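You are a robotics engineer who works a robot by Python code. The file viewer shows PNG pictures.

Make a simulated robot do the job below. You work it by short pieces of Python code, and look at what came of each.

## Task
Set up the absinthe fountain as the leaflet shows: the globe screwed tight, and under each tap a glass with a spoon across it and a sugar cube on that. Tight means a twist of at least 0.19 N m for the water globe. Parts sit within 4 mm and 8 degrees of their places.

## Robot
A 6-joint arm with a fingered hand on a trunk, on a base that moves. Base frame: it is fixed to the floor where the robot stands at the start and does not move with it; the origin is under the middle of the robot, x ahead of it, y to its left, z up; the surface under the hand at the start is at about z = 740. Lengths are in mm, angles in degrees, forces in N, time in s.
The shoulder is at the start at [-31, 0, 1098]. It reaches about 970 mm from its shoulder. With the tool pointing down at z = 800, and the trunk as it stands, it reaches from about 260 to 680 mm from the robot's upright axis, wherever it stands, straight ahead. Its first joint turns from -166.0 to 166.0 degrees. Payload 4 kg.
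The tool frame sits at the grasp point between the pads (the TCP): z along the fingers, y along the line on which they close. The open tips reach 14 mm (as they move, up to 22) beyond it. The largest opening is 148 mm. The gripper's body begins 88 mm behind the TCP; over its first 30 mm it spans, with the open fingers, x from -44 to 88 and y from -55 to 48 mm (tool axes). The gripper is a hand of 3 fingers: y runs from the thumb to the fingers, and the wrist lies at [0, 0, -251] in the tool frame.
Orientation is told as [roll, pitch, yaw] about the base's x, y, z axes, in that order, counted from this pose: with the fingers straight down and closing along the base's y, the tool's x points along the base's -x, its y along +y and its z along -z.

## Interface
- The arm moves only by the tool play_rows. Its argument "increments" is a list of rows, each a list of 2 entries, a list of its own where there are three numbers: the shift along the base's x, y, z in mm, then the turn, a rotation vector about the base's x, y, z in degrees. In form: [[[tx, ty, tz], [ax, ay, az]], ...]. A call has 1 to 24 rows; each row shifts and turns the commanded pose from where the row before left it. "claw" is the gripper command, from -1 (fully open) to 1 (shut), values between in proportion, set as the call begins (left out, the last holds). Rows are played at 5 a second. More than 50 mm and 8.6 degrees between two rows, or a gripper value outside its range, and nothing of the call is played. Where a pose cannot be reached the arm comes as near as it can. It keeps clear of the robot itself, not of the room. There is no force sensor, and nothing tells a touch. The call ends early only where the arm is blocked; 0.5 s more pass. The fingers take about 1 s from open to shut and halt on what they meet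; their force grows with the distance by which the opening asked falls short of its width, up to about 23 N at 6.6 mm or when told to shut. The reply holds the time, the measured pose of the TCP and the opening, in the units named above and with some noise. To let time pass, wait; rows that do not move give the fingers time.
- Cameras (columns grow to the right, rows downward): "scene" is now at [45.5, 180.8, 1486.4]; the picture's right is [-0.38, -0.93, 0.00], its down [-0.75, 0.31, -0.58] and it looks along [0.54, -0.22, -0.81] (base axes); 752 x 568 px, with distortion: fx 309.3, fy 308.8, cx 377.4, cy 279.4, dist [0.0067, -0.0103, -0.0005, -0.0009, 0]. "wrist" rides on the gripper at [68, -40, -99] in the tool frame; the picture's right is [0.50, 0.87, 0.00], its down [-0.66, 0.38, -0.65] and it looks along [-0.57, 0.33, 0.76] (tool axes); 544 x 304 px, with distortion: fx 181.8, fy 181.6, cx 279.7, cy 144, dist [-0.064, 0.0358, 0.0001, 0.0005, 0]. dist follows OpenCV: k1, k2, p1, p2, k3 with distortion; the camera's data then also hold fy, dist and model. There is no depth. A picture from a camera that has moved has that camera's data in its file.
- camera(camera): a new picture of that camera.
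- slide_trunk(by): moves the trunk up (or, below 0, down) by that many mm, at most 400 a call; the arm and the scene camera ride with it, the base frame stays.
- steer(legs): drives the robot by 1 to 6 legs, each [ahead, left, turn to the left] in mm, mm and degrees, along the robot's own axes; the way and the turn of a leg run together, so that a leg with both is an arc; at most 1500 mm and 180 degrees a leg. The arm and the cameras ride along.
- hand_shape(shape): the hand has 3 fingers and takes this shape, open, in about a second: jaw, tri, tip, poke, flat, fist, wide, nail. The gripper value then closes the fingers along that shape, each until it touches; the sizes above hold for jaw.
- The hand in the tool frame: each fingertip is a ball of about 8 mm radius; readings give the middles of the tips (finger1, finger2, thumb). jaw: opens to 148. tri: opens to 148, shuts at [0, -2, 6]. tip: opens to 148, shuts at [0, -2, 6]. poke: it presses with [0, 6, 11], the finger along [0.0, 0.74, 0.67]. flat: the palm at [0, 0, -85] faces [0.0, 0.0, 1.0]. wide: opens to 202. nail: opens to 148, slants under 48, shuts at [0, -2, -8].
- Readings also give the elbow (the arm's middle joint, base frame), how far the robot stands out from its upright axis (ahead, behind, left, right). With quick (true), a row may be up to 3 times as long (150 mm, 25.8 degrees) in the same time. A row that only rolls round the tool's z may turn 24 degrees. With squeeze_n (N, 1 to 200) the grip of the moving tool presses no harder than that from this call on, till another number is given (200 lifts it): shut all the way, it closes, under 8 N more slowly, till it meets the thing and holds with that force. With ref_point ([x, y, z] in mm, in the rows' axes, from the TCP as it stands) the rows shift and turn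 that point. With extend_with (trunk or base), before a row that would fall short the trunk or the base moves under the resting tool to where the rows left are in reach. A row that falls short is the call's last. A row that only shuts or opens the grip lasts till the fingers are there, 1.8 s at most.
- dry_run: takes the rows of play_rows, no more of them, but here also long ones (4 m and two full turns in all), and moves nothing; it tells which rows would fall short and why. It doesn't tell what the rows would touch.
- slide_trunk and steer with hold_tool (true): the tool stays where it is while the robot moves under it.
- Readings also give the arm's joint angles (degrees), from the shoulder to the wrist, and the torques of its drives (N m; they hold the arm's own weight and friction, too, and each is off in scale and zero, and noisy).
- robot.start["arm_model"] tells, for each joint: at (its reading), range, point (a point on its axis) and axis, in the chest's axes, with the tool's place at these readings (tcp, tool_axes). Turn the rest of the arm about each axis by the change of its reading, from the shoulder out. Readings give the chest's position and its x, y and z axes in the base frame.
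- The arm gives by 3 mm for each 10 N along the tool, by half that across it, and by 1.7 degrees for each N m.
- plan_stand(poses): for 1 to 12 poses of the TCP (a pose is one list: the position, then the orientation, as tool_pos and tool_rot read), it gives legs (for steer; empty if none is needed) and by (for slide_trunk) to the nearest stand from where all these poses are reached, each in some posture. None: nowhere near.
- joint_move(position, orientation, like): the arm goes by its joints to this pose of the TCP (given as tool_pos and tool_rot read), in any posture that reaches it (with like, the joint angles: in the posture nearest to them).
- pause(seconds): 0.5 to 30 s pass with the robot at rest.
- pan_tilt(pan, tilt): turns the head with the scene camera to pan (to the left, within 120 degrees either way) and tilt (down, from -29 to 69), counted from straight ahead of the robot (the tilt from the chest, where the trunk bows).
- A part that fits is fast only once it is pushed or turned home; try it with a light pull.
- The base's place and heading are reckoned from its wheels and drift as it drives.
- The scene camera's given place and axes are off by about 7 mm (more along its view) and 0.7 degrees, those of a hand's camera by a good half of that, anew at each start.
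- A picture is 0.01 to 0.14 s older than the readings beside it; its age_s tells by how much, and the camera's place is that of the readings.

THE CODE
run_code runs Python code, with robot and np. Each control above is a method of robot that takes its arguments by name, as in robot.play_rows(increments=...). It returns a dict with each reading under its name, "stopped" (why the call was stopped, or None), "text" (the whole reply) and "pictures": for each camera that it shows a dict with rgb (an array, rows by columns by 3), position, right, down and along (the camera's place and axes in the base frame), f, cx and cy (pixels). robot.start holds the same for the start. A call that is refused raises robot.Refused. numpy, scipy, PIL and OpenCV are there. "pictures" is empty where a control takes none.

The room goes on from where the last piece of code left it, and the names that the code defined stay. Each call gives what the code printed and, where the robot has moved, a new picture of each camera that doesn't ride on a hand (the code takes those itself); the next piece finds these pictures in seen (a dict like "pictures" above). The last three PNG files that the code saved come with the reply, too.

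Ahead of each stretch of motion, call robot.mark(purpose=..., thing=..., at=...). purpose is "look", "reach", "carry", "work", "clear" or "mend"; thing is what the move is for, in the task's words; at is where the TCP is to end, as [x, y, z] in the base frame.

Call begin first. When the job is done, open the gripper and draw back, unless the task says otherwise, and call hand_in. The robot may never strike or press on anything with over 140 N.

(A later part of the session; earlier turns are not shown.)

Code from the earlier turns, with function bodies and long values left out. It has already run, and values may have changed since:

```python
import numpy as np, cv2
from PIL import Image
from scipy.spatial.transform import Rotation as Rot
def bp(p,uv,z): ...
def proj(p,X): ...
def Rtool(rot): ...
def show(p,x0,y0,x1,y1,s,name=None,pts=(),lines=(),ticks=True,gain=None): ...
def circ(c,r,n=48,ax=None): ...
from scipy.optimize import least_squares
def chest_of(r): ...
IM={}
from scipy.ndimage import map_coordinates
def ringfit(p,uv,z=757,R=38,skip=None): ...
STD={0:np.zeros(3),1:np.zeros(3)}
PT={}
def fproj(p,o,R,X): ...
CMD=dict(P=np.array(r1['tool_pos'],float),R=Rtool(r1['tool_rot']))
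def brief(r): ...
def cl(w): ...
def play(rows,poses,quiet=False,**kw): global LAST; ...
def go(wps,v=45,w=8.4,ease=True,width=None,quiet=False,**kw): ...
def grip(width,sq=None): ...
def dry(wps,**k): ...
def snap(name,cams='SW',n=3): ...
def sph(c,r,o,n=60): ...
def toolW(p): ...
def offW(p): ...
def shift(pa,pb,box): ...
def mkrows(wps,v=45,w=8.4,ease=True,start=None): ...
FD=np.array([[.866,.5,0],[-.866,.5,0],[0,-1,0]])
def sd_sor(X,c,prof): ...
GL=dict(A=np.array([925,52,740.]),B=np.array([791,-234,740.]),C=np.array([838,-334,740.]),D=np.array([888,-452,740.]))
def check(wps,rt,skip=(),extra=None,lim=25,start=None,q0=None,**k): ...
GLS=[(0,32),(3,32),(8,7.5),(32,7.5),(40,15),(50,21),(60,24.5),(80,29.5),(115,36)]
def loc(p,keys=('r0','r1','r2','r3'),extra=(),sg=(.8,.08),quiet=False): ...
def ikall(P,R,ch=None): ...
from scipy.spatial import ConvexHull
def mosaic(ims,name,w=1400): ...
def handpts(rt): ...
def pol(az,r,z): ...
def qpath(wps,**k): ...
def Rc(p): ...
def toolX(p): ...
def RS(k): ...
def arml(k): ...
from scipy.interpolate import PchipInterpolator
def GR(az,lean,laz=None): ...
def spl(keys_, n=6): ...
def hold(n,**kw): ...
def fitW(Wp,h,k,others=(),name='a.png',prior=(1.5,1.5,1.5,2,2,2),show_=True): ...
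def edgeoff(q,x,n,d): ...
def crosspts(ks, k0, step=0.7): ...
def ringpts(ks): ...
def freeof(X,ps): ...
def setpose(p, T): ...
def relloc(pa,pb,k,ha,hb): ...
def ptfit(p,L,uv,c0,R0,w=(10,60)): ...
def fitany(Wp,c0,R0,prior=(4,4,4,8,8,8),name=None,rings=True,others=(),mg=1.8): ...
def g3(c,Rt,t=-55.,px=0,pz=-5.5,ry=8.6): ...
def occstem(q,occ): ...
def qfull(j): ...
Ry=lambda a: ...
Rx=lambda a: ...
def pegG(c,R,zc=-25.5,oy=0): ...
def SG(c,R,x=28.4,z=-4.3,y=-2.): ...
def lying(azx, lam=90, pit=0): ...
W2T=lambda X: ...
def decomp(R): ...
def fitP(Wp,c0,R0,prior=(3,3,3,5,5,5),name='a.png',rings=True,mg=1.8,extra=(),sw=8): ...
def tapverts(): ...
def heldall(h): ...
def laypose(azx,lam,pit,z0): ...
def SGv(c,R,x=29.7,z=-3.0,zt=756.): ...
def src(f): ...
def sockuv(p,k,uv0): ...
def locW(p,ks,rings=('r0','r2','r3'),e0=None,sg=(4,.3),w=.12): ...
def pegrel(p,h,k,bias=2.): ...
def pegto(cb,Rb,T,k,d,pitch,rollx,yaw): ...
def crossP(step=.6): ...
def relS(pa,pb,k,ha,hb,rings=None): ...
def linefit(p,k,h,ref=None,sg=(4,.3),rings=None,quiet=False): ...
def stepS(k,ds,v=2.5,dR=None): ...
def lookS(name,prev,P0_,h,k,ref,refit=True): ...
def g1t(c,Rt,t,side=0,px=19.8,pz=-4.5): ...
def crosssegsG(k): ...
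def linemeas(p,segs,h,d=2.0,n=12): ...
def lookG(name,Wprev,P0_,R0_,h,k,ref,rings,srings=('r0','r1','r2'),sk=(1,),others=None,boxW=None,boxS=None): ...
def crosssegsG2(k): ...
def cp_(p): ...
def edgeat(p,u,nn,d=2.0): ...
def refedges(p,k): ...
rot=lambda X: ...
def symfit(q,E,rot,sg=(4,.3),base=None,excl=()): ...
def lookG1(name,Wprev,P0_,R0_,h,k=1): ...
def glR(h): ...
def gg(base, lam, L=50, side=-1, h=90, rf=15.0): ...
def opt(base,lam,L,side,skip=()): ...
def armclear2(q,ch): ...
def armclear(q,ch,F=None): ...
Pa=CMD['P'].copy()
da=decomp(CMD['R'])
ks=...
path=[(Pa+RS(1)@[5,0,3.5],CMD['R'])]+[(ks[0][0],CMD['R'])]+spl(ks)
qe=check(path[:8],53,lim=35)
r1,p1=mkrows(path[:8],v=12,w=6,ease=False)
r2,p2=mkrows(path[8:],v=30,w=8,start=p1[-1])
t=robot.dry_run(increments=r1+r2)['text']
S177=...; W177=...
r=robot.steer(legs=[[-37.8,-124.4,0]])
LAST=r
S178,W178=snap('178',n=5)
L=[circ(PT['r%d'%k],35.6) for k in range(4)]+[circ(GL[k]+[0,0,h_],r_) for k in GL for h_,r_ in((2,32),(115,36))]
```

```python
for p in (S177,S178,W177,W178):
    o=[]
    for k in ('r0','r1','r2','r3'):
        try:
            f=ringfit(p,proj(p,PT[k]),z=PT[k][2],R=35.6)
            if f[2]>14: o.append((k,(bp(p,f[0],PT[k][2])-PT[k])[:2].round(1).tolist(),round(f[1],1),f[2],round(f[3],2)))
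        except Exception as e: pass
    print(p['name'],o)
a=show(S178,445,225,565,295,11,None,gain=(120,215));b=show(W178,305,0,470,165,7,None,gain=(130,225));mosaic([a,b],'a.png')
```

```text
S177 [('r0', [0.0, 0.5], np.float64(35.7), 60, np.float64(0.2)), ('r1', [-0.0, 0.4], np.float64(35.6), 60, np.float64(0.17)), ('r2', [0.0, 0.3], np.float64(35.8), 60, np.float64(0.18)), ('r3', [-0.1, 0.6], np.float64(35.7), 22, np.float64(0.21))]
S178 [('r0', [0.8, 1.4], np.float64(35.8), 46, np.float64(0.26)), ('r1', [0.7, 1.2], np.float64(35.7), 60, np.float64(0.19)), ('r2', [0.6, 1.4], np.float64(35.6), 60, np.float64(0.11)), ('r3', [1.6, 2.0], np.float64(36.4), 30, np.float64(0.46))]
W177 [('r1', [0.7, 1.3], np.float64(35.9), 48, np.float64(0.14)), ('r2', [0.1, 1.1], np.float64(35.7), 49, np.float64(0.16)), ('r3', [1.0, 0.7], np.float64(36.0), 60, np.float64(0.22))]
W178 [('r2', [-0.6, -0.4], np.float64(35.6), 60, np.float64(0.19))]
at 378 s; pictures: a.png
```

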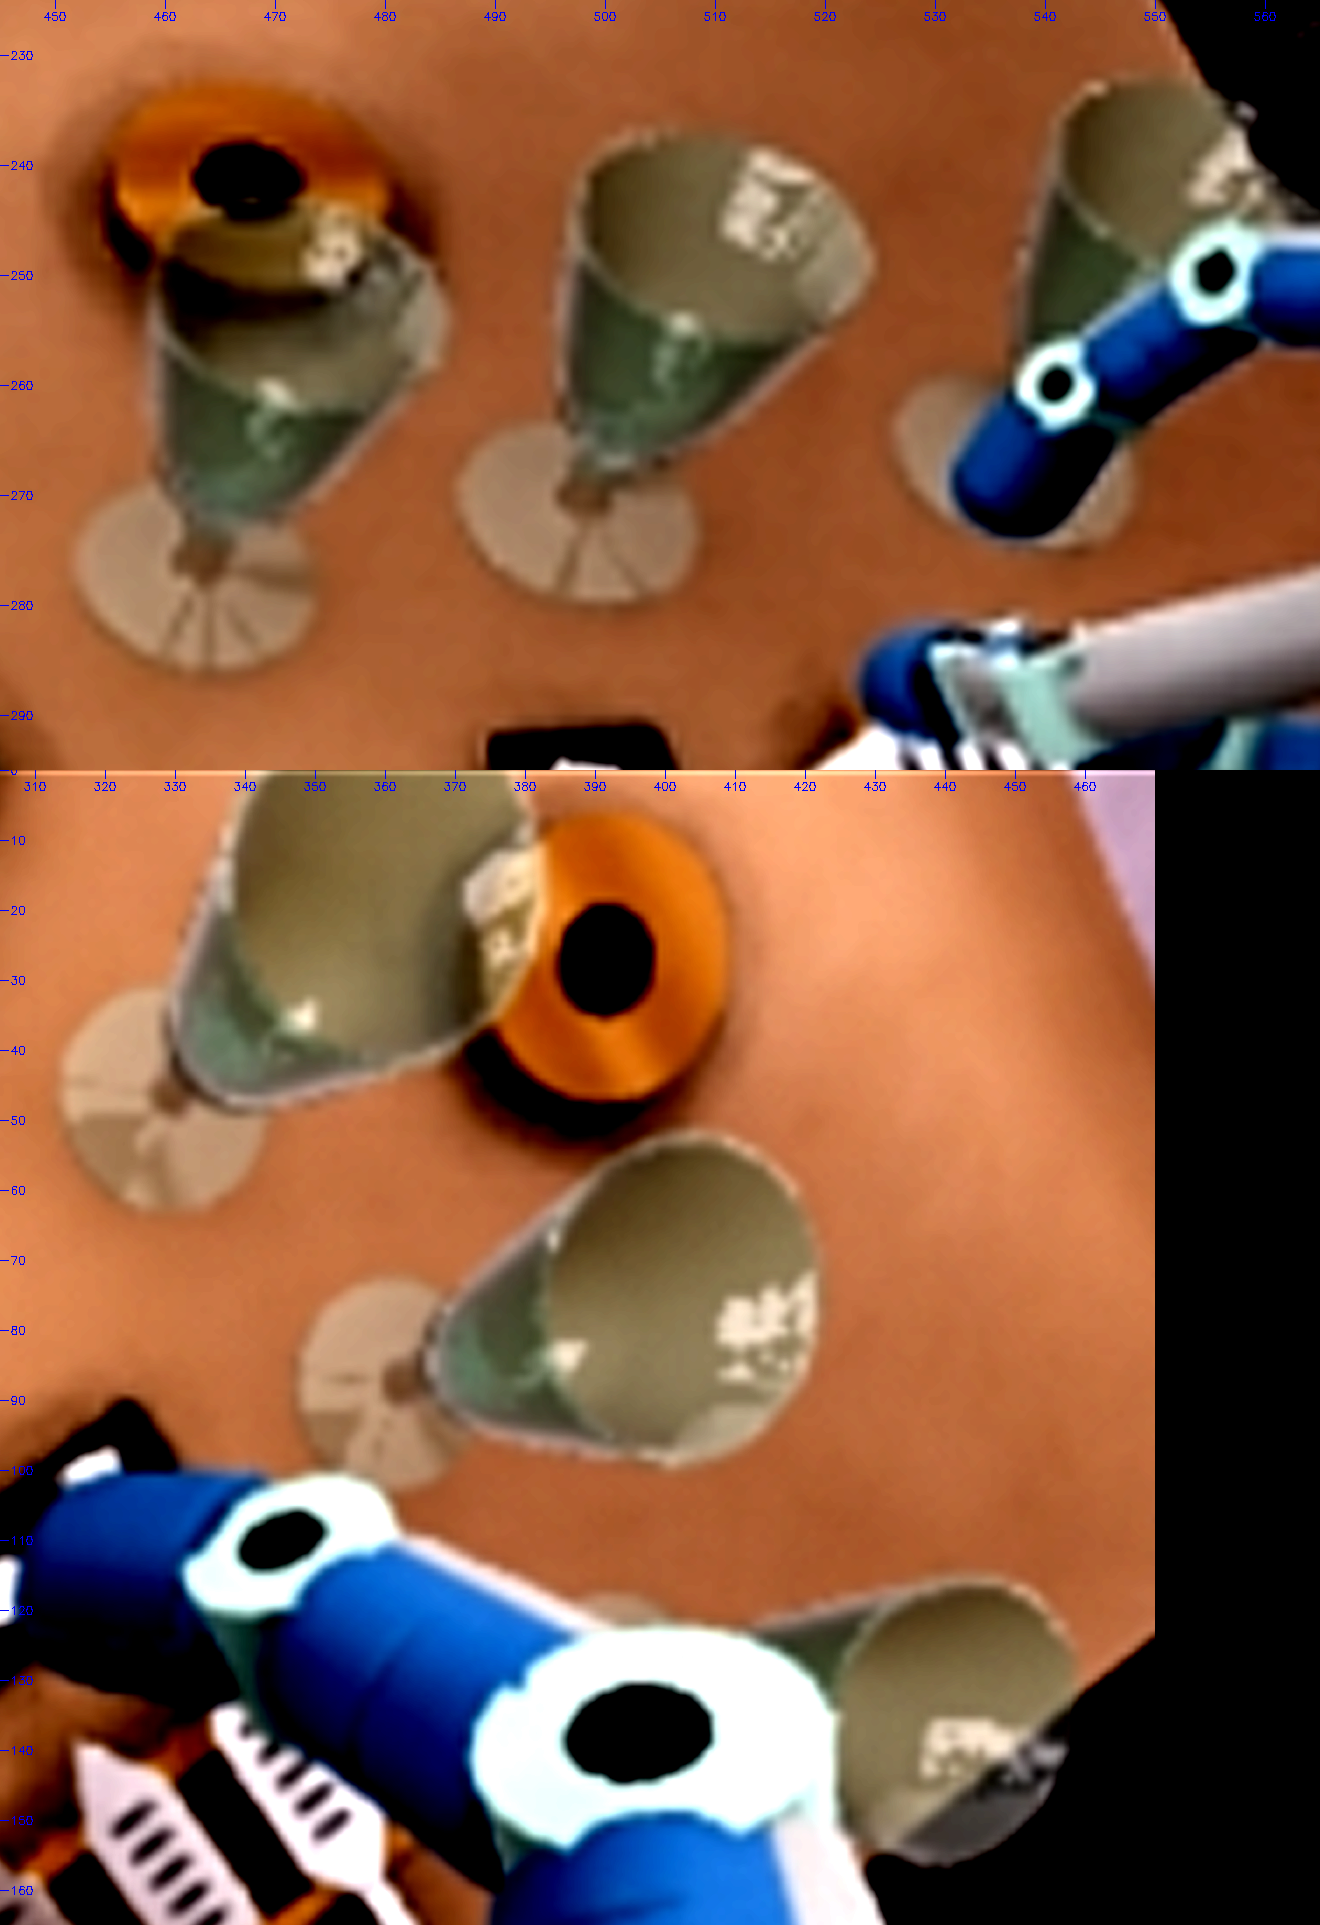

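```python
GH=np.array([40,50,60,80,100,115.]);GS0=dict(R40=15.,R50=21.,R60=24.5,R80=29.5,R100=33.3,R115=36.,H=115.,Rf=32.5,zf=2.5)
def glassV(s,n=72):
    a=np.linspace(0,2*np.pi,n,endpoint=False);C=np.c_[np.cos(a),np.sin(a),0*a]
    hs=np.r_[np.arange(40,112,4.),115];Rs=PchipInterpolator(GH,[s['R40'],s['R50'],s['R60'],s['R80'],s['R100'],s['R115']])(hs);hs=hs*s['H']/115
    return [np.vstack([C*r_+[0,0,h_] for h_,r_ in zip(hs,Rs)]),np.vstack([C*s['Rf'],C*s['Rf']+[0,0,s['zf']]])]
def handocc(p,mg=2.5,Wp=None):
    Wp=Wp or p
    tp_,R_=toolX(Wp) if Wp['cam']=='wrist' else Wp['tool'];hp_,hr,hl=handpts(np.hypot(Wp['tips'][:,0],Wp['tips'][:,1]));h,w=p['rgb'].shape[:2];o=np.zeros((h*3,w*3),np.uint8)
    for X,r_,l in zip(hp_,hr,hl):
        if p['cam']=='wrist' and l in('cam','wrist'): continue
        Xw=tp_+R_@X
        if (Xw-p['position'])@p['along']<r_+mg+3: continue
        S_=proj(p,sph(Xw,r_+mg,p['position'],20))*3
        if np.abs(S_).max()<9000: cv2.fillPoly(o,[np.round(S_).astype(np.int32)],1)
    return o
def glassmeas(p,c,R,s,occ,d,thr=12,step=1.3):
    Vs=glassV(s);uv=[proj(p,c+V@R.T) for V in Vs];out=[];a=p['rgb'].astype(float);hulls=[u[ConvexHull(u).vertices].astype(np.float32) for u in uv];base=[0,len(Vs[0])]
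    for i,u in enumerate(uv):
        hv=ConvexHull(u).vertices;cen=u[hv].mean(0);Pq=u[np.r_[hv,hv[0]]];cs=np.r_[0,np.cumsum(np.linalg.norm(np.diff(Pq,axis=0),axis=1))]
        for t in np.arange(0,cs[-1],step):
            j=np.searchsorted(cs,t,'right')-1;f=(t-cs[j])/(cs[j+1]-cs[j]);x=Pq[j]*(1-f)+Pq[j+1]*f;e=Pq[j+1]-Pq[j];n=np.array([e[1],-e[0]])/np.linalg.norm(e)
            if n@(x-cen)<0: n=-n
            ia,ib=hv[j],hv[(j+1)%len(hv)]
            if i==0 and Vs[0][ia][2]<41*s['H']/115: continue
            if cv2.pointPolygonTest(hulls[1-i],(float(x[0]),float(x[1])),True)>-d-.5: continue
            sv=np.linspace(-d,d,21);Pn=x+sv[:,None]*n
            if Pn.min()<1 or Pn[:,0].max()>a.shape[1]-2 or Pn[:,1].max()>a.shape[0]-2: continue
            ii=np.round(Pn*3).astype(int)
            if occ is not None and occ[ii[[0,10,20],1],ii[[0,10,20],0]].any(): continue
            v=np.stack([map_coordinates(a[...,k],[Pn[:,1],Pn[:,0]],order=1) for k in range(3)],-1)
            B=v[-2:].mean(0);beige=B[0]-B[2]>25
            g=(v[:,0]-v[:,2]*.6-v[:,1]*.4) if beige else v.mean(1)
            A_,B_=g[:2].mean(),g[-2:].mean()
            if (beige and B_-A_<thr*.6) or abs(A_-B_)<thr*.6: continue
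            al=np.clip((g-A_)/(B_-A_),0,1);out.append((base[i]+ia,base[i]+ib,f,x+n*(d-np.trapezoid(al,sv)),n,i))
    return out
def glassfit(items,poses,s,skeys=(),prior=(5,5,.01,.01,.01),its=4,quiet=False,piv=(0,0,0),ds=(3.5,2.5,2,2,2,2)):
    n=len(poses);x=np.zeros(5*n+len(skeys));piv=np.array(piv,float)
    def un(x):
        ps=[]
        for i,(c0,R0) in enumerate(poses):
            R=Rot.from_rotvec(np.radians([x[5*i+3],x[5*i+4],0])).as_matrix()@R0;ps.append((c0+x[5*i:5*i+3]+R0@piv-R@piv,R))
        s2=dict(s);[s2.__setitem__(k,s[k]+x[5*n+j]) for j,k in enumerate(skeys)];return ps,s2
    for it in range(its):
        ps,s2=un(x);D=[]
        for p,k,occ in items:
            M=glassmeas(p,*ps[k],s2,occ,ds[it]*(1 if p['cam']=='wrist' else .8))
            if M: D.append((p,k,np.array([m[0] for m in M]),np.array([m[1] for m in M]),np.array([m[2] for m in M])[:,None],np.array([m[3] for m in M]),np.array([m[4] for m in M]),np.array([m[5] for m in M]),Rc(p)))
        def f(x):
            ps,s2=un(x);V=np.vstack(glassV(s2));r=[]
            for p,k,ia,ib,t,T,N,w,Rq in D:
                c,R=ps[k];r.append(((fproj(p,p['position'],Rq,c+V[ia]@R.T)*(1-t)+fproj(p,p['position'],Rq,c+V[ib]@R.T)*t-T)*N).sum(1)/(.5 if p['cam']=='wrist' else .35))
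            return np.concatenate(r+[x[:5*n]/np.tile(prior,n),x[5*n:]/2.])
        so=least_squares(f,x,loss='soft_l1');x=so.x
    glassfit.D=D;ps,s2=un(x)
    if not quiet: print(' n',[(d_[0]['name'],int((d_[7]==0).sum()),int((d_[7]==1).sum())) for d_ in D],'rms %.2f'%np.sqrt(np.mean(so.fun**2)),'sd',np.sqrt(np.diag(np.linalg.inv(so.jac.T@so.jac)))[:5].round(2))
    return ps,s2
def glassshow(ps,s,name,sc=None,gain=None,extra=()):
    ims=[]
    for p,k,ia,ib,t,T,N,w,Rq in glassfit.D:
        L=[]
        for V in glassV(s):
            u=proj(p,ps[k][0]+V@ps[k][1].T);hv=ConvexHull(u).vertices;L.append(u[np.r_[hv,hv[0]]])
        al=np.vstack(L);lo=np.maximum(al.min(0)-7,0);hi=np.minimum(al.max(0)+7,p['rgb'].shape[1::-1]);z=sc or min(9,460/max(hi-lo))
        im=show(p,*lo,*hi,z,None,lines=L+list(extra),ticks=False,gain=gain)
        for u in T: cv2.circle(im,tuple(np.round((u-lo)*z).astype(int)),1,(0,0,255),-1)
        ims.append(im)
    mosaic(ims,name)
loc(S178,quiet=True);loc(S177,quiet=True);loc(W177,keys=('r1','r2','r3'),sg=(1,.1),quiet=True);loc(W178,keys=('r2',),sg=(1,.1),quiet=True)
oS=handocc(S178,6,W178);oW=handocc(W178);oW7=handocc(W177)
print([k for k in ('S87','S132','S154') if k in IM])
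items=[(S178,0,oS),(S178,1,oS),(S178,2,oS),(W178,0,oW),(W178,1,oW),(W178,2,oW),(W177,0,oW7),(IM['S154'],1,None),(IM['S154'],2,None),(S177,3,None)]
ps,GS1=glassfit(items,[(GL[k],np.eye(3)) for k in 'BCDA'],GS0,skeys=('R50','R60','R80','R100','R115','H','Rf'))
print([p[0].round(1) for p in ps],{k:round(v,1) for k,v in GS1.items()});glassshow(ps,GS1,'a.png')
```

```text
['S87', 'S132', 'S154']
 n [('S178', 58, 36), ('S178', 61, 38), ('S178', 21, 13), ('W178', 75, 54), ('W178', 104, 42), ('W178', 57, 0), ('W177', 82, 25), ('S154', 65, 38), ('S154', 68, 39), ('S177', 44, 31)] rms 0.52 sd [0.12 0.07 0.01 0.01 0.01]
[array([ 786.9, -232.1,  740. ]), array([ 833.9, -331.9,  740. ]), array([ 883.2, -449.7,  740. ]), array([922.6,  58.3, 740. ])] {'R40': 15.0, 'R50': np.float64(19.2), 'R60': np.float64(22.8), 'R80': np.float64(28.1), 'R100': np.float64(32.9), 'R115': np.float64(36.1), 'H': np.float64(116.1), 'Rf': np.float64(32.0), 'zf': 2.5}
at 378 s; pictures: a.png
```

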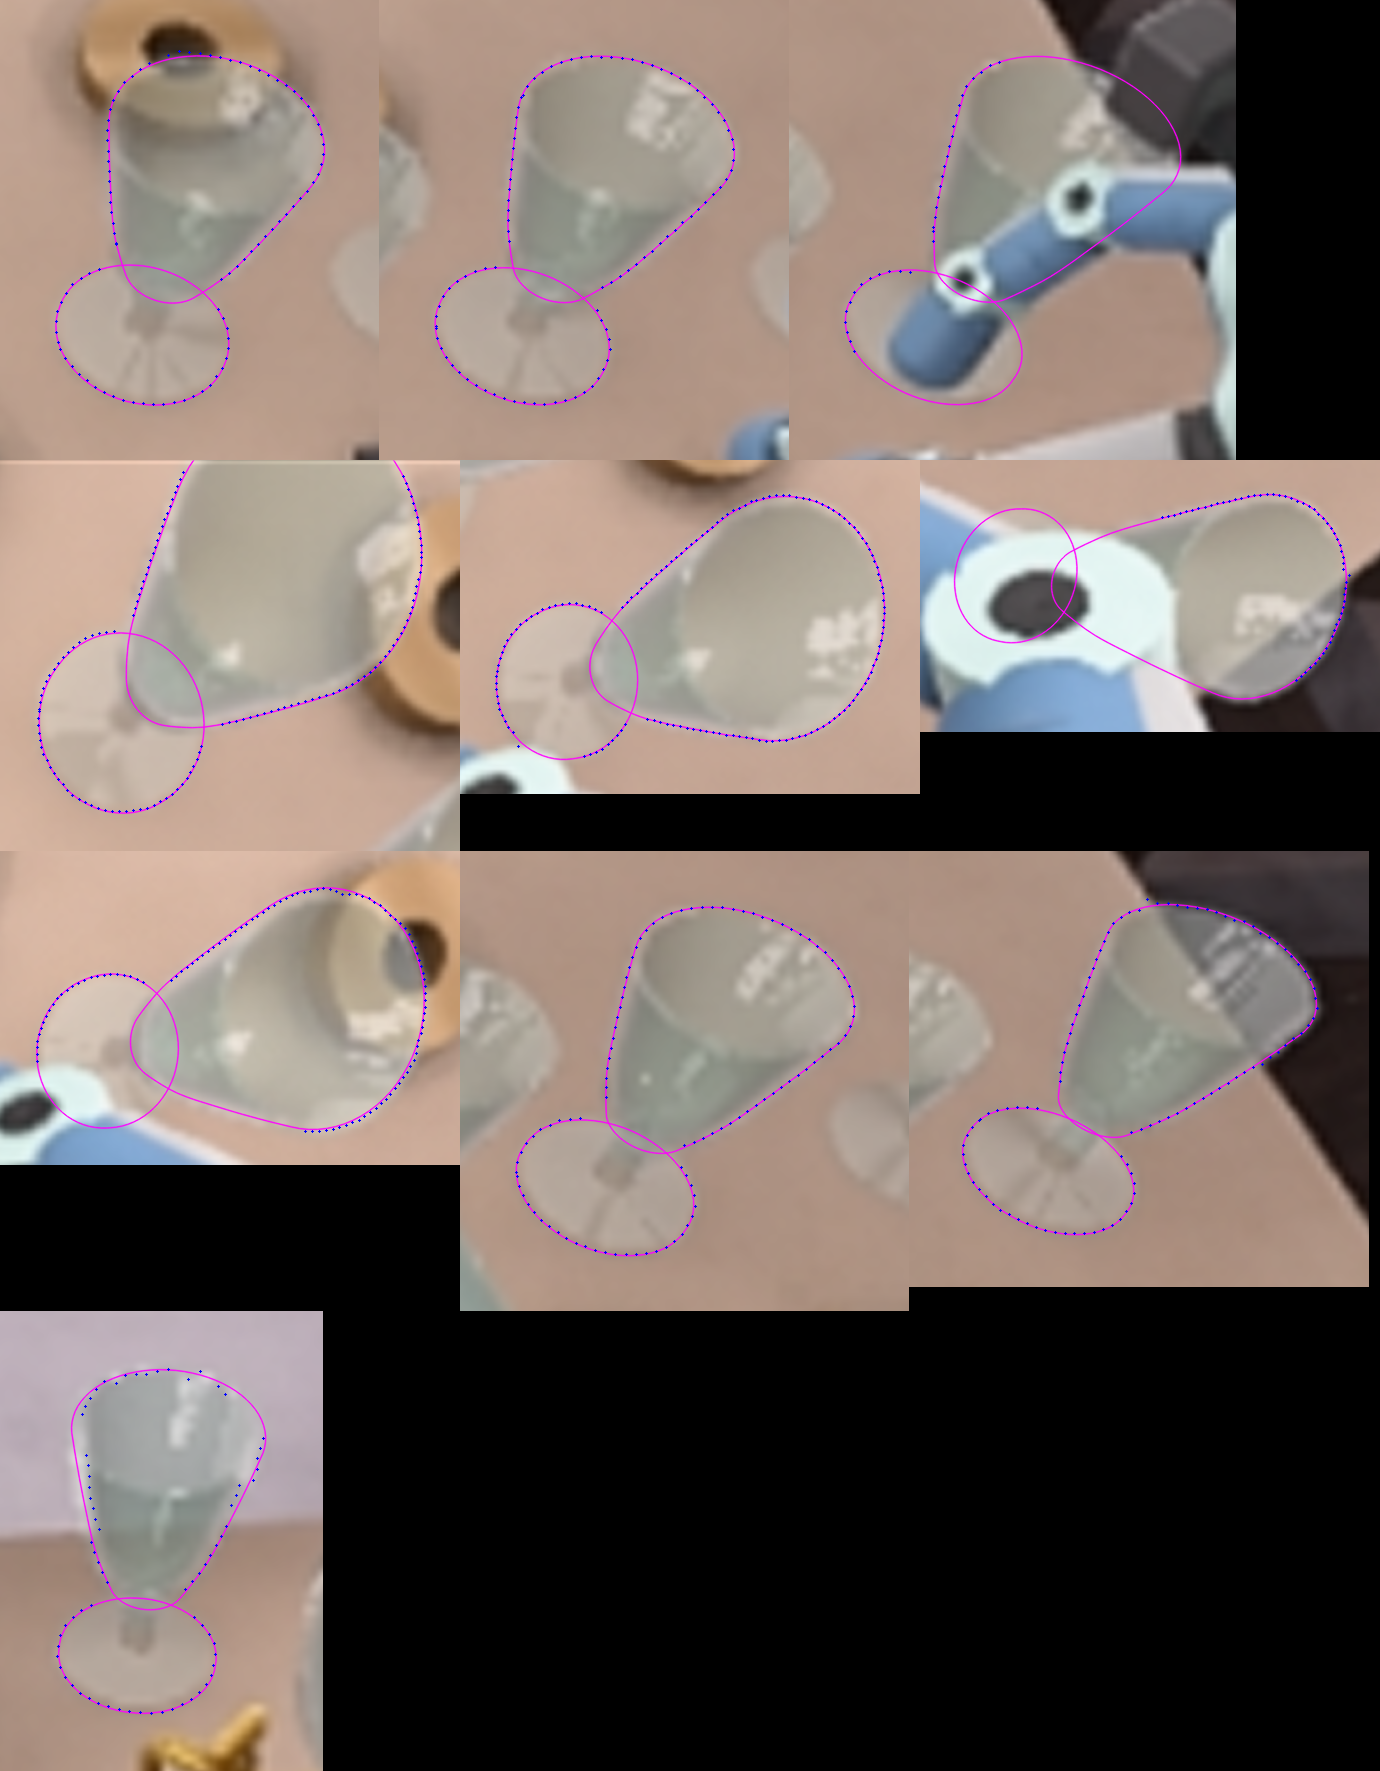

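```python
for k,p in zip('BCDA',ps): GL[k]=p[0].copy()
GLS[:]=[(0,32),(3,32),(8,7.5),(32,7.5),(40.4,15),(50.5,19.2),(60.6,22.8),(80.8,28.1),(101,32.9),(116.1,36.1)]
def gg(base,lam,L=55,side=-1,h=95,rf=14.,dz=3.):
    R=GR(lam+side*90,L,lam);Rr=glR(h)+8.6;o=.866*rf*np.cos(np.radians(L));y=rf/2-np.sqrt(Rr**2-o**2)
    return np.array(base,float)+[0,0,h]-R@[0,y,6+dz],R,Rr-y
def fingerdist(P,R,base,rs):
    pts,rad,lab=handpts(rs);d=sd_sor(P+pts@R.T,base,GLS)-rad
    return {str(l):round(float(d[lab==l].min()),1) for l in dict.fromkeys(lab) if d[lab==l].min()<12}
for dz in (0,3,6):
    P,R,rth=gg(GL['B'],205,dz=dz);print(dz,round(rth,1),fingerdist(P,R,GL['B'],(14,14,rth)),fingerdist(P,R,GL['B'],81))
    for r_ in (60,45,30,20): print('    ',r_,fingerdist(P,R,GL['B'],(r_,r_,rth+3)))
Pg,Rg,rth=gg(GL['B'],205);ch=chest_of(LAST);print(ikall(Pg,Rg))
Pa=CMD['P'].copy();da=decomp(CMD['R']);dg=decomp(Rg)
ks=[(Pa,*da),(Pg-Rg[:,2]*125+[0,0,22],dg[0]+4,dg[1]-5,dg[2]+5),(Pg-Rg[:,2]*75,*dg),(Pg-Rg[:,2]*42,*dg)]
path=spl(ks)
check(path+[(Pg,Rg)],81,lim=30);dry(path+[(Pg,Rg)])
```

```text
0 72.5 {'f1mid': 7.9, 'f1dist': -1.1, 'f1tip': -2.1, 'f2dist': 9.5, 'f2tip': 2.5, 'f3mid': 0.3, 'f3dist': -1.2, 'f3tip': -1.1} {'f3mid': 3.8, 'f3dist': 4.2, 'f3tip': 5.8}
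     60 {'f3mid': 1.7, 'f3dist': 1.0, 'f3tip': 1.3}
     45 {'f3mid': 1.7, 'f3dist': 1.0, 'f3tip': 1.3}
     30 {'f1dist': 10.3, 'f1tip': 5.3, 'f3mid': 1.7, 'f3dist': 1.0, 'f3tip': 1.3}
     20 {'f1dist': 2.9, 'f1tip': 0.3, 'f2tip': 6.9, 'f3mid': 1.7, 'f3dist': 1.0, 'f3tip': 1.3}
3 72.5 {'f1mid': 9.2, 'f1dist': -0.8, 'f1tip': -2.8, 'f2dist': 10.2, 'f2tip': 2.6, 'f3mid': 1.2, 'f3dist': -0.8, 'f3tip': -0.9} {'f3mid': 5.0, 'f3dist': 4.8, 'f3tip': 5.9}
     60 {'f3mid': 2.6, 'f3dist': 1.3, 'f3tip': 1.5}
     45 {'f3mid': 2.6, 'f3dist': 1.3, 'f3tip': 1.5}
     30 {'f1dist': 11.2, 'f1tip': 4.9, 'f3mid': 2.6, 'f3dist': 1.3, 'f3tip': 1.5}
     20 {'f1dist': 3.6, 'f1tip': -0.4, 'f2tip': 7.1, 'f3mid': 2.6, 'f3dist': 1.3, 'f3tip': 1.5}
6 72.5 {'f1mid': 10.7, 'f1dist': -0.0, 'f1tip': -3.3, 'f2dist': 10.9, 'f2tip': 2.8, 'f3mid': 2.2, 'f3dist': -0.3, 'f3tip': -0.6} {'f3mid': 6.0, 'f3dist': 5.5, 'f3tip': 6.1}
     60 {'f3mid': 3.5, 'f3dist': 1.8, 'f3tip': 1.7}
     45 {'f3mid': 3.5, 'f3dist': 1.8, 'f3tip': 1.7}
     30 {'f1tip': 4.7, 'f3mid': 3.5, 'f3dist': 1.8, 'f3tip': 1.7}
     20 {'f1dist': 4.5, 'f1tip': -1.1, 'f2tip': 7.5, 'f3mid': 3.5, 'f3dist': 1.8, 'f3tip': 1.7}
[ 39.  40. 129. 147.  54. -82.]
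rows 8 ikerr 0.0 armclear 171 qmin [ 39.   5. 129.  63.  44. -82.] qmax [ 64.  40. 143. 147.  57. -29.] maxstep 7.4
   {'glassB': (4.8, 'f3dist', [794.0, -265.0, 840.0]), 'tray': (22.9, 'f2tip', [794.0, -265.0, 840.0])}
every row is in reach
fingertips at the last pose, as now bent (base frame): [[816.0, -270.0, 853.0], [792.0, -280.0, 819.0], [789.0, -241.0, 836.0]]
at 378 s; pictures: scene
```

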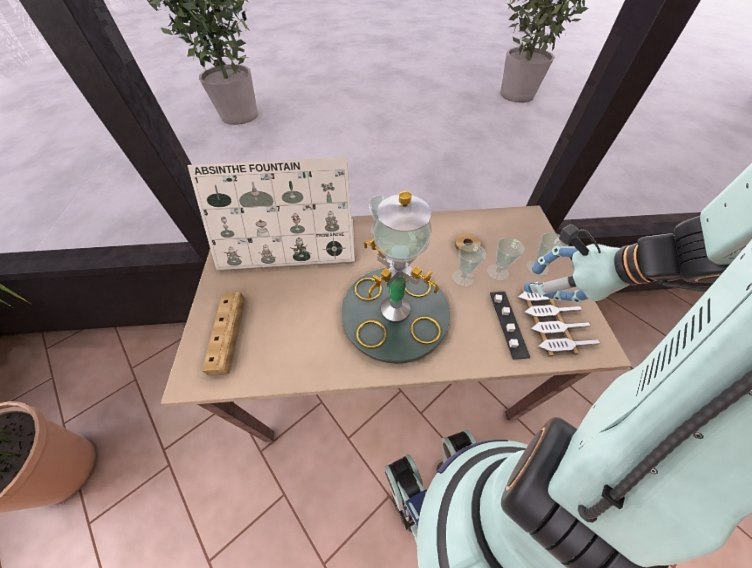

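```python
from scipy.optimize import brentq
def sdG(X): return sd_sor(np.atleast_2d(X),np.zeros(3),GLS)
def gtune(L,side,h,dz,y,rb=8.3,pr=True):
    R=GR(side*90,L,0);P=np.array([0,0,h])-R@[0,y,6+dz];o=[]
    for i in range(3):
        f=lambda r:sdG(P+R@(FD[i]*r+[0,0,6]))[0]-rb
        r=brentq(f,0 if i<2 else 55,45 if i<2 else 95);X=P+R@(FD[i]*r+[0,0,6]);n=-np.array([(sdG(X+e)-sdG(X-e))[0] for e in np.eye(3)*.5]);n/=np.linalg.norm(n)
        o.append((round(r,1),round(X[2]),round(np.degrees(np.arcsin(n@R[:,2])),1),round(np.degrees(np.arcsin(n@R[:,0])),1)))
    if pr: print(L,h,dz,y,[tuple(map(float,x)) for x in o])
for L in (55,62):
  for dz in (5,8,11):
    for y in (-31,-29.5,-28): gtune(L,-1,88,dz,y)
```

```text
55 88 5 -31 [(22.0, 106.0, -14.3, 4.6), (10.3, 84.0, 3.7, 19.1), (69.8, 91.0, -2.8, 14.4)]
55 88 5 -29.5 [(25.4, 109.0, -16.1, 3.4), (12.1, 82.0, 4.9, 20.0), (68.3, 91.0, -2.8, 14.4)]
55 88 5 -28 [(28.7, 111.0, -17.8, 2.2), (14.0, 81.0, 6.1, 20.9), (66.8, 91.0, -2.8, 14.4)]
55 88 8 -31 [(23.7, 109.0, -12.5, 5.9), (9.9, 86.0, 6.3, 21.0), (69.9, 93.0, -0.0, 16.4)]
55 88 8 -29.5 [(27.3, 112.0, -14.3, 4.6), (11.7, 84.0, 7.5, 21.9), (68.4, 93.0, -0.0, 16.4)]
55 88 8 -28 [(30.7, 114.0, -15.6, 2.7), (13.5, 83.0, 8.7, 22.8), (66.9, 93.0, -0.0, 16.4)]
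55 88 11 -31 [(25.2, 112.0, -10.6, 7.2), (9.4, 88.0, 8.8, 22.9), (69.8, 94.0, 2.7, 18.4)]
55 88 11 -29.5 [(29.0, 115.0, -10.6, 3.1), (11.1, 86.0, 9.9, 23.8), (68.3, 94.0, 2.7, 18.4)]
55 88 11 -28 [(31.7, 117.0, -4.3, -9.0), (12.8, 85.0, 11.1, 24.6), (66.8, 94.0, 2.7, 18.4)]
62 88 5 -31 [(23.2, 108.0, -11.4, 7.4), (10.1, 83.0, 5.1, 18.0), (69.6, 90.0, -0.6, 14.8)]
62 88 5 -29.5 [(27.0, 111.0, -13.2, 6.5), (12.0, 81.0, 6.3, 18.7), (68.1, 90.0, -0.6, 14.8)]
62 88 5 -28 [(30.7, 114.0, -14.8, 5.7), (13.9, 80.0, 7.4, 19.3), (66.6, 90.0, -0.6, 14.8)]
62 88 8 -31 [(24.6, 111.0, -9.0, 8.7), (9.7, 84.0, 8.2, 19.8), (69.6, 92.0, 2.6, 16.6)]
62 88 8 -29.5 [(28.7, 114.0, -10.8, 7.8), (11.5, 83.0, 9.4, 20.4), (68.1, 92.0, 2.6, 16.6)]
62 88 8 -28 [(32.0, 116.0, -6.4, -4.4), (13.3, 82.0, 10.5, 21.0), (66.6, 92.0, 2.6, 16.6)]
62 88 11 -31 [(25.8, 113.0, -6.5, 10.1), (9.0, 86.0, 11.2, 21.4), (69.4, 93.0, 5.9, 18.4)]
62 88 11 -29.5 [(29.7, 116.0, -3.5, 0.1), (10.8, 85.0, 12.3, 22.0), (67.9, 93.0, 5.9, 18.4)]
62 88 11 -28 [(32.2, 118.0, 1.7, -12.3), (12.5, 84.0, 13.4, 22.7), (66.4, 93.0, 5.9, 18.4)]
at 378 s; pictures: none, as the robot has not moved
```

```python
def gg(base,lam,L=55,side=-1,h=85,y=-28.7,dz=7.):
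    R=GR(lam+side*90,L,lam);return np.array(base,float)+[0,0,h]-R@[0,y,6+dz],R
gtune(55,-1,85,7,-28.7);gtune(55,-1,85,7,-28.7,rb=9.3);gtune(55,-1,85,7,-28.7,rb=6.8)
Pg,Rg=gg(GL['B'],210);dg=decomp(Rg);print(ikall(Pg,Rg),fingerdist(Pg,Rg,GL['B'],77))
ks=[(Pa,*da),(Pg-Rg[:,2]*125+[0,0,22],dg[0]+4,dg[1]-5,dg[2]+5),(Pg-Rg[:,2]*75,*dg),(Pg-Rg[:,2]*42,*dg)]
path=spl(ks)
check(path+[(Pg,Rg)],77,lim=30)
t=robot.dry_run(increments=mkrows(path,v=30,w=7)[0])['text'];print(t)
if t.startswith('every row'):
    robot.mark(purpose='reach',thing='glass',at=Pg.round().tolist())
    go(path,v=30,w=7,width=138)
    S179,W179=snap('179')
    ps,_=glassfit([(W179,0,handocc(W179))],[(GL['B'],np.eye(3))],GS1,prior=(4,4,1.5,.3,.3));print(ps[0][0]-GL['B'],offW(W179));glassshow(ps,GS1,'a.png',sc=6)
    show(W179,0,0,544,304,2.5,'b.png')
```

```text
55 85 7 -28.7 [(27.0, 108.0, -15.2, 4.0), (11.9, 81.0, 7.0, 21.5), (66.9, 89.0, -0.8, 15.8)]
55 85 7 -28.7 [(29.4, 110.0, -16.2, 3.3), (13.2, 80.0, 7.4, 21.9), (67.9, 89.0, -1.0, 15.7)]
55 85 7 -28.7 [(23.4, 106.0, -13.6, 5.1), (10.0, 82.0, 6.2, 21.0), (65.3, 89.0, -0.5, 16.0)]
[ 41.  42. 127. 140.  55. -81.] {'f3mid': 9.6, 'f3dist': 8.5, 'f3tip': 8.7}
rows 8 ikerr 0.0 armclear 182 qmin [ 41.   6. 127.  63.  46. -82.] qmax [ 64.  42. 141. 140.  57. -30.] maxstep 6.1
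   {'table': (26.5, 'f2tip', [792.0, -262.0, 833.0]), 'glassB': (8.4, 'f3dist', [792.0, -262.0, 833.0]), 'glassC': (28.1, 'f1tip', [792.0, -262.0, 833.0]), 'tray': (21.7, 'f2tip', [792.0, -262.0, 833.0])}
every row is in reach
fingertips at the last pose, as now bent (base frame): [[785.0, -283.0, 870.0], [762.0, -295.0, 835.0], [755.0, -256.0, 853.0]]
t 380.3 pos [764.0, -278.4, 855.8] rot [-0.2, 55.0, -150.0] err [ 1.8  1.1 -0.7] [0.12 0.05 0.19] w 137.0  
  tips [[65.8, 37.7, 6.1], [-66.9, 38.3, 6.2], [0.8, -76.8, 6.8]] q [44.5, 37.5, 0.0, 132.6, 136.8, 56.5, -81.3] tau [1.98, -16.67, -0.42, -1.62, 0.19, 0.92, -0.08]
 n [('W179', 195, 75)] rms 0.24 sd [0.11 0.1  0.08 0.06 0.06]
[-2.53  0.97 -0.03] [1.57 0.72 0.55]
at 380 s; pictures: scene, a.png, b.png
```

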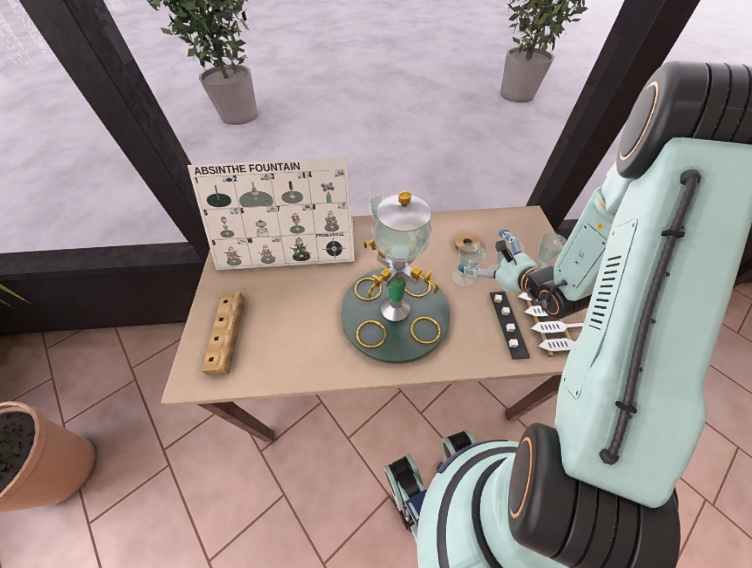

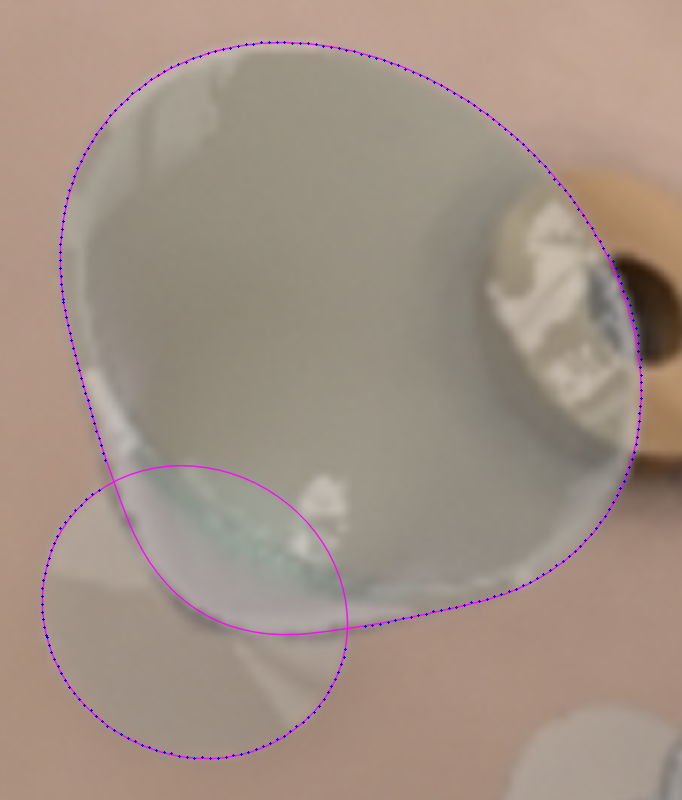

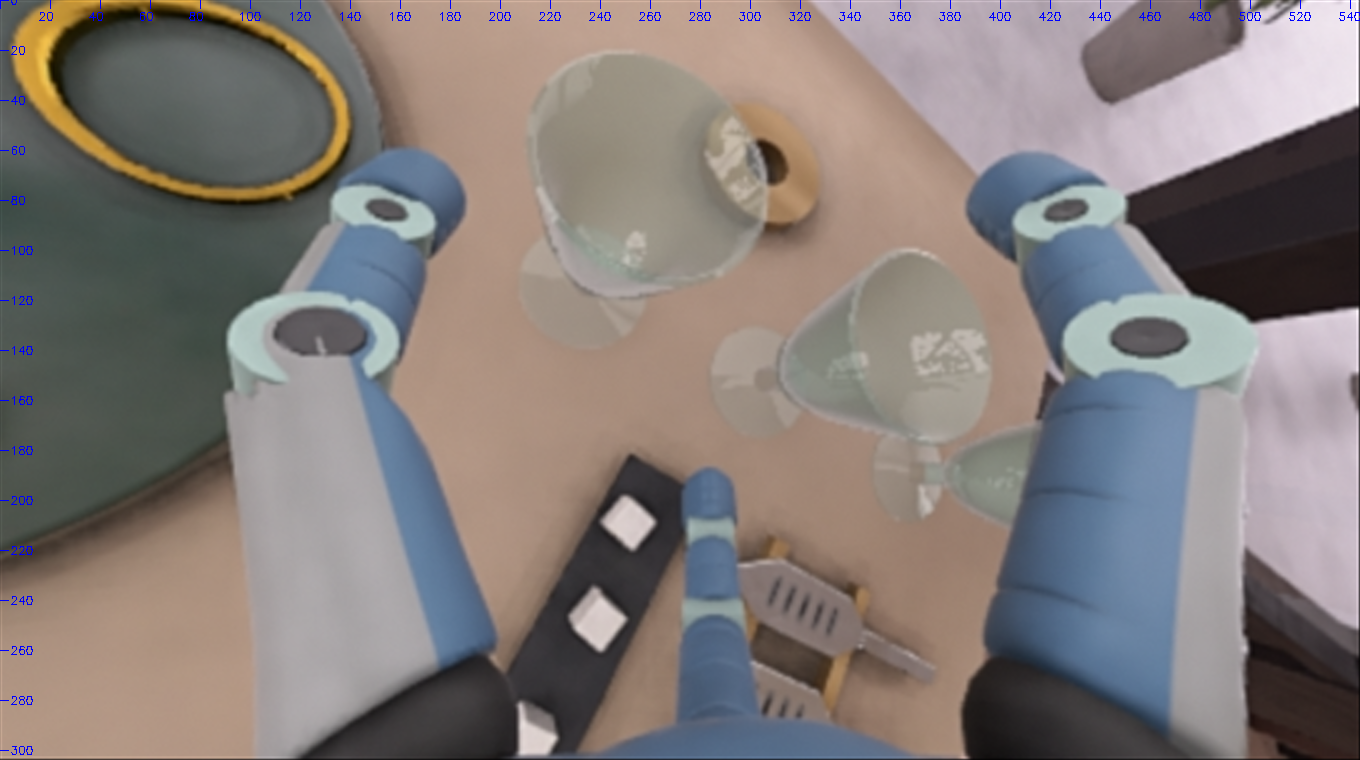

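```python
def gpos(Wn,c,R=np.eye(3),h=85):
    tp_,R_=toolW(Wn);v=(c+R@[0,0,h]-tp_)@R_;print('axis point in tool',v.round(1),'(want [0,-28.7,13])');return v
cB=ps[0][0];Pg,Rg=gg(cB,210);Pc_=Pg-offW(W179)*.8
go([(Pc_,Rg)],v=14)
W180=snap('180','W')
ps,_=glassfit([(W180,0,handocc(W180))],[(cB,np.eye(3))],GS1,prior=(4,4,1.5,.3,.3));glassshow(ps,GS1,'a.png',sc=5);v=gpos(W180,ps[0][0]);print(offW(W180))
```

```text
t 381.5 pos [787.6, -262.6, 833.1] rot [-0.2, 55.0, -150.0] err [-0.6 -0.7  1.1] [0.12 0.05 0.19] w 137.0  
  tips [[65.8, 37.7, 6.1], [-66.9, 38.3, 6.2], [0.8, -76.8, 6.8]] q [41.1, 42.0, 0.0, 127.4, 140.2, 55.5, -81.3] tau [1.84, -16.79, -0.4, -2.62, 0.16, 0.9, -0.16]
 n [('W180', 243, 66)] rms 0.22 sd [0.09 0.09 0.05 0.05 0.05]
axis point in tool [  0.7 -29.2  14. ] (want [0,-28.7,13])
[ 0.26 -0.66  0.45]
at 381 s; pictures: scene, a.png
```

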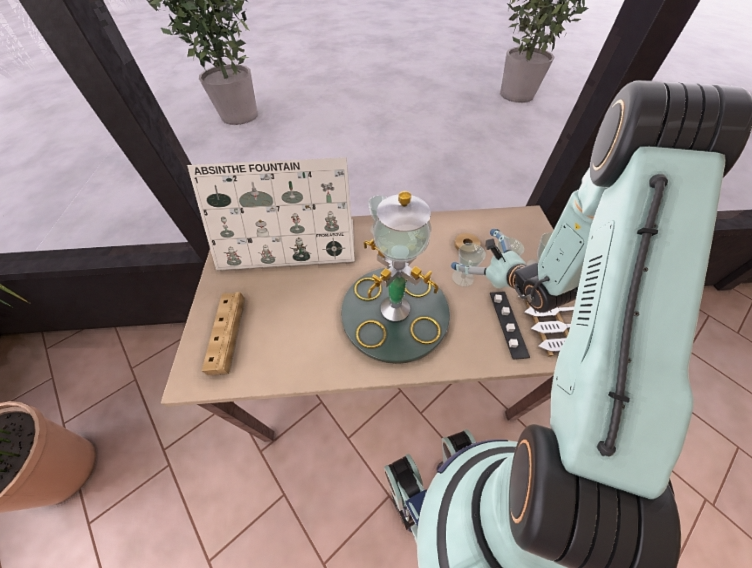

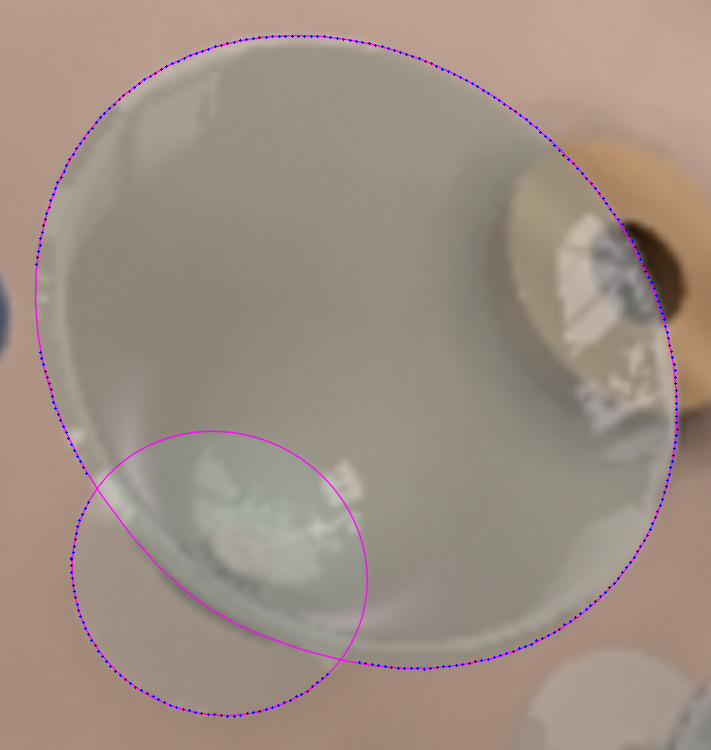

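```python
d_=Rg@(v-[0,-28.7,13]);rows,poses=mkrows([(CMD['P']+d_,CMD['R'])],v=np.linalg.norm(d_)/5.5,ease=False);print(rows)
r=play(rows,poses,quiet=True,claw=1,squeeze_n=6)
rr=np.hypot(*np.array(r['fingertips'])[:,:2].T);log=[(r['clock'],rr.round(1))]
if rr[0]>63:
    r=robot.camera(camera='wrist');rr=np.hypot(*np.array(r['fingertips'])[:,:2].T);log.append((r['clock'],rr.round(1)))
    while rr[0]>62 and len(log)<12:
        r=robot.camera(camera='wrist');rr=np.hypot(*np.array(r['fingertips'])[:,:2].T);log.append((r['clock'],rr.round(1)))
if rr[2]<64.5:
    grip(138);print('thumb did not halt')
else:
    hold(1,claw=1,quiet=True);hold(6,quiet=True)
print(log);brief(LAST)
W181=snap('181','W')
ps,_=glassfit([(W181,0,handocc(W181))],[(ps[0][0],np.eye(3))],GS1,prior=(4,4,3,4,4),piv=(0,0,60));glassshow(ps,GS1,'a.png',sc=5);v=gpos(W181,*ps[0]);print(ps[0][0],np.degrees(ps[0][1][:2,2]))
show(W181,0,0,544,304,2.5,'b.png');None
```

```text
[[[0.1, 0.2, 0.0], [0.0, 0.0, 0.0]], [[0.2, 0.2, 0.0], [0.0, 0.0, 0.0]], [[0.1, 0.1, 0.0], [0.0, 0.0, 0.0]], [[0.1, 0.2, 0.0], [0.0, 0.0, 0.0]], [[0.2, 0.2, 0.0], [0.0, 0.0, 0.0]], [[0.1, 0.2, 0.0], [0.0, 0.0, 0.0]]]
t 389.1 pos [789.7, -259.9, 832.4] rot [-0.2, 55.0, -150.0] err [0.7 0.9 0.4] [0.12 0.05 0.19] w 138.6  
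  tips [[66.3, 38.2, 6.5], [-67.0, 39.0, 6.4], [-0.3, -76.3, 5.9]] q [40.9, 42.1, 0.0, 127.2, 140.4, 55.4, -81.2] tau [2.12, -17.63, -0.64, -1.99, 0.06, 0.9, 0.02]
thumb did not halt
[(387.0, array([ 9. ,  6.9, 62.5]))]
t 389.1 pos [789.7, -259.9, 832.4] rot [-0.2, 55.0, -150.0] err [0.7 0.9 0.4] [0.12 0.05 0.19] w 138.6  
  tips [[66.3, 38.2, 6.5], [-67.0, 39.0, 6.4], [-0.3, -76.3, 5.9]] q [40.9, 42.1, 0.0, 127.2, 140.4, 55.4, -81.2] tau [2.12, -17.63, -0.64, -1.99, 0.06, 0.9, 0.02]
 n [('W181', 245, 62)] rms 0.28 sd [0.05 0.05 0.05 0.06 0.05]
axis point in tool [ -0.5 -27.5  11.5] (want [0,-28.7,13])
[ 784.29 -232.88  740.27] [ 0.1  -0.01]
at 389 s; pictures: scene, a.png, b.png
```

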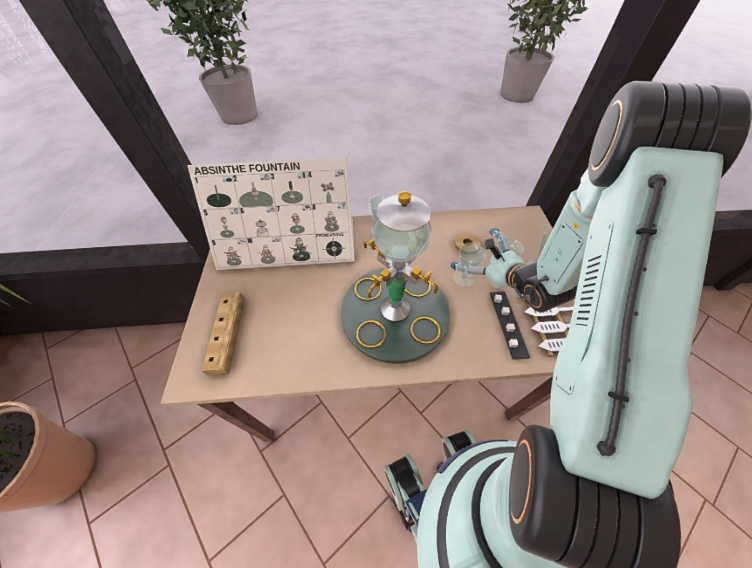

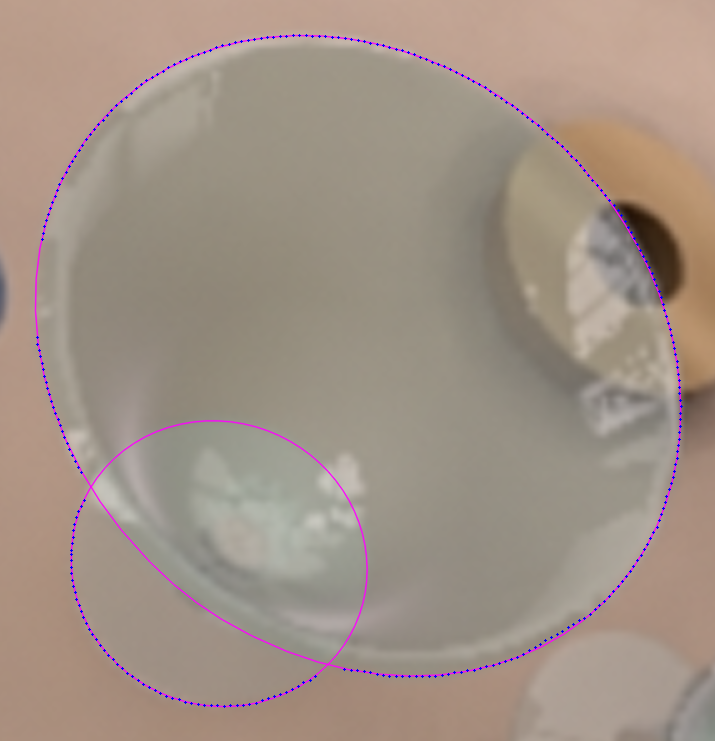

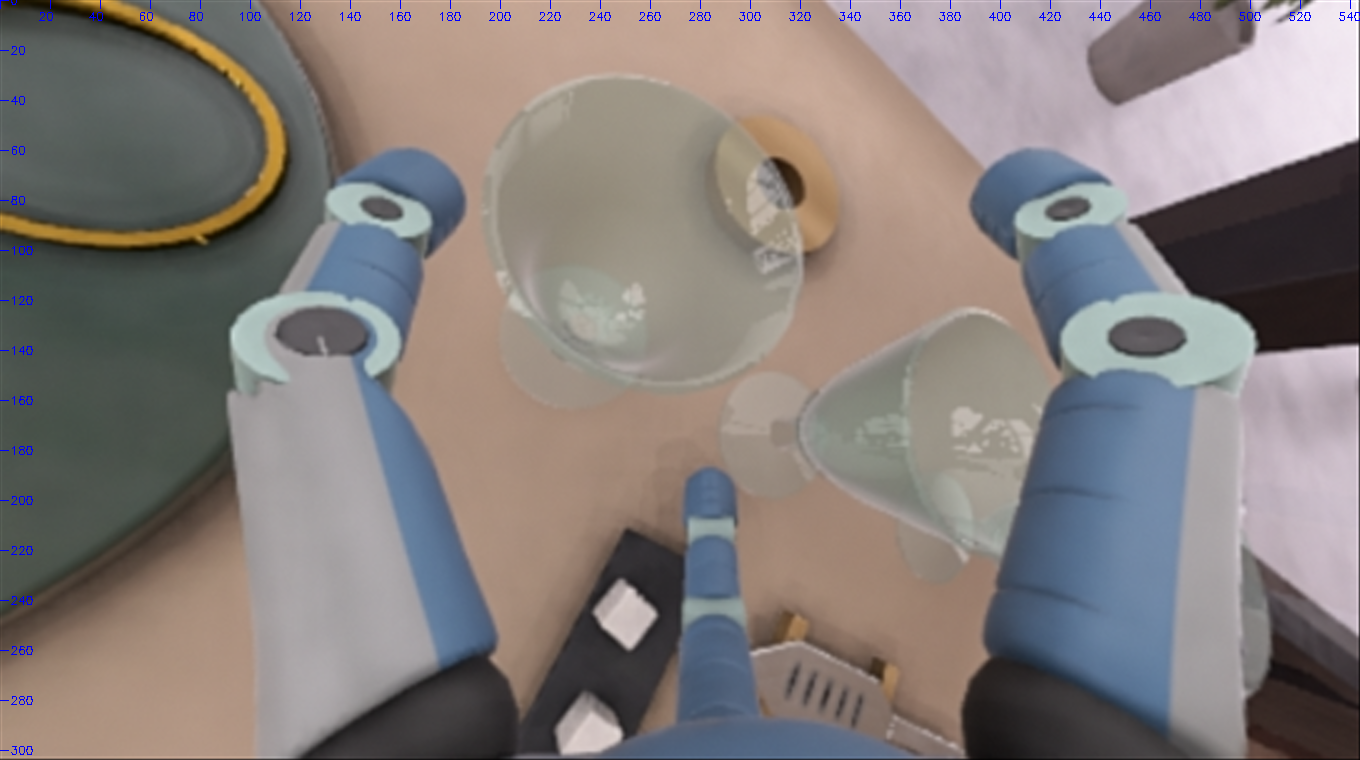

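```python
print(r['text']);print(r['pictures'].keys())
for k,p in r['pictures'].items():
    Image.fromarray(p['rgb']).resize((p['rgb'].shape[1]*2,p['rgb'].shape[0]*2),Image.BICUBIC).save('a.png' if k=='scene' else 'b.png')
print('holder shift',shift(W180,W181,(322,60,340,100)),'C',shift(W180,W181,(340,135,400,215)),'rim',shift(W180,W181,(195,28,280,60)),'foot',shift(W180,W181,(197,135,250,166)))
```

```text
clock: 387.0
tool_pos: [790.1, -262.3, 830.5]
tool_rot: [-0.2, 55.0, -150.0]
width: 49.8
shape: jaw
fingertips: [[5.9, 6.8, 5.7], [-5.7, 3.8, 5.2], [-0.4, -62.5, 5.2]]
joint angles: [41.0, 42.1, 0.0, 127.1, 140.2, 55.4, -81.2]
joint torques: [2.37, -17.45, -0.28, -2.95, 0.18, 0.96, -0.05]
elbow: [552.0, -324.8, 1315.8]
joints allow a turn about the tool's z of: [250.0, -90.0]
trunk travel left (down, up): [-250.0, 67.0]
robot x, y, heading: [270.4, -305.6, 35.8]
stands out: [469.0, 293.0, 353.0, 312.0]
chest position: [222.6, -339.7, 1102.6]
chest axes: [[0.8013, 0.5781, -0.1542], [-0.5851, 0.8109, 0.0], [0.125, 0.0902, 0.988]]
head pan, tilt: [-22.2, 54.4]
dict_keys([])
holder shift [0.24 1.12] C [0.53 2.23] rim [1.   5.05] foot [-0.77  3.8 ]
at 389 s; pictures: none, as the robot has not moved
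```

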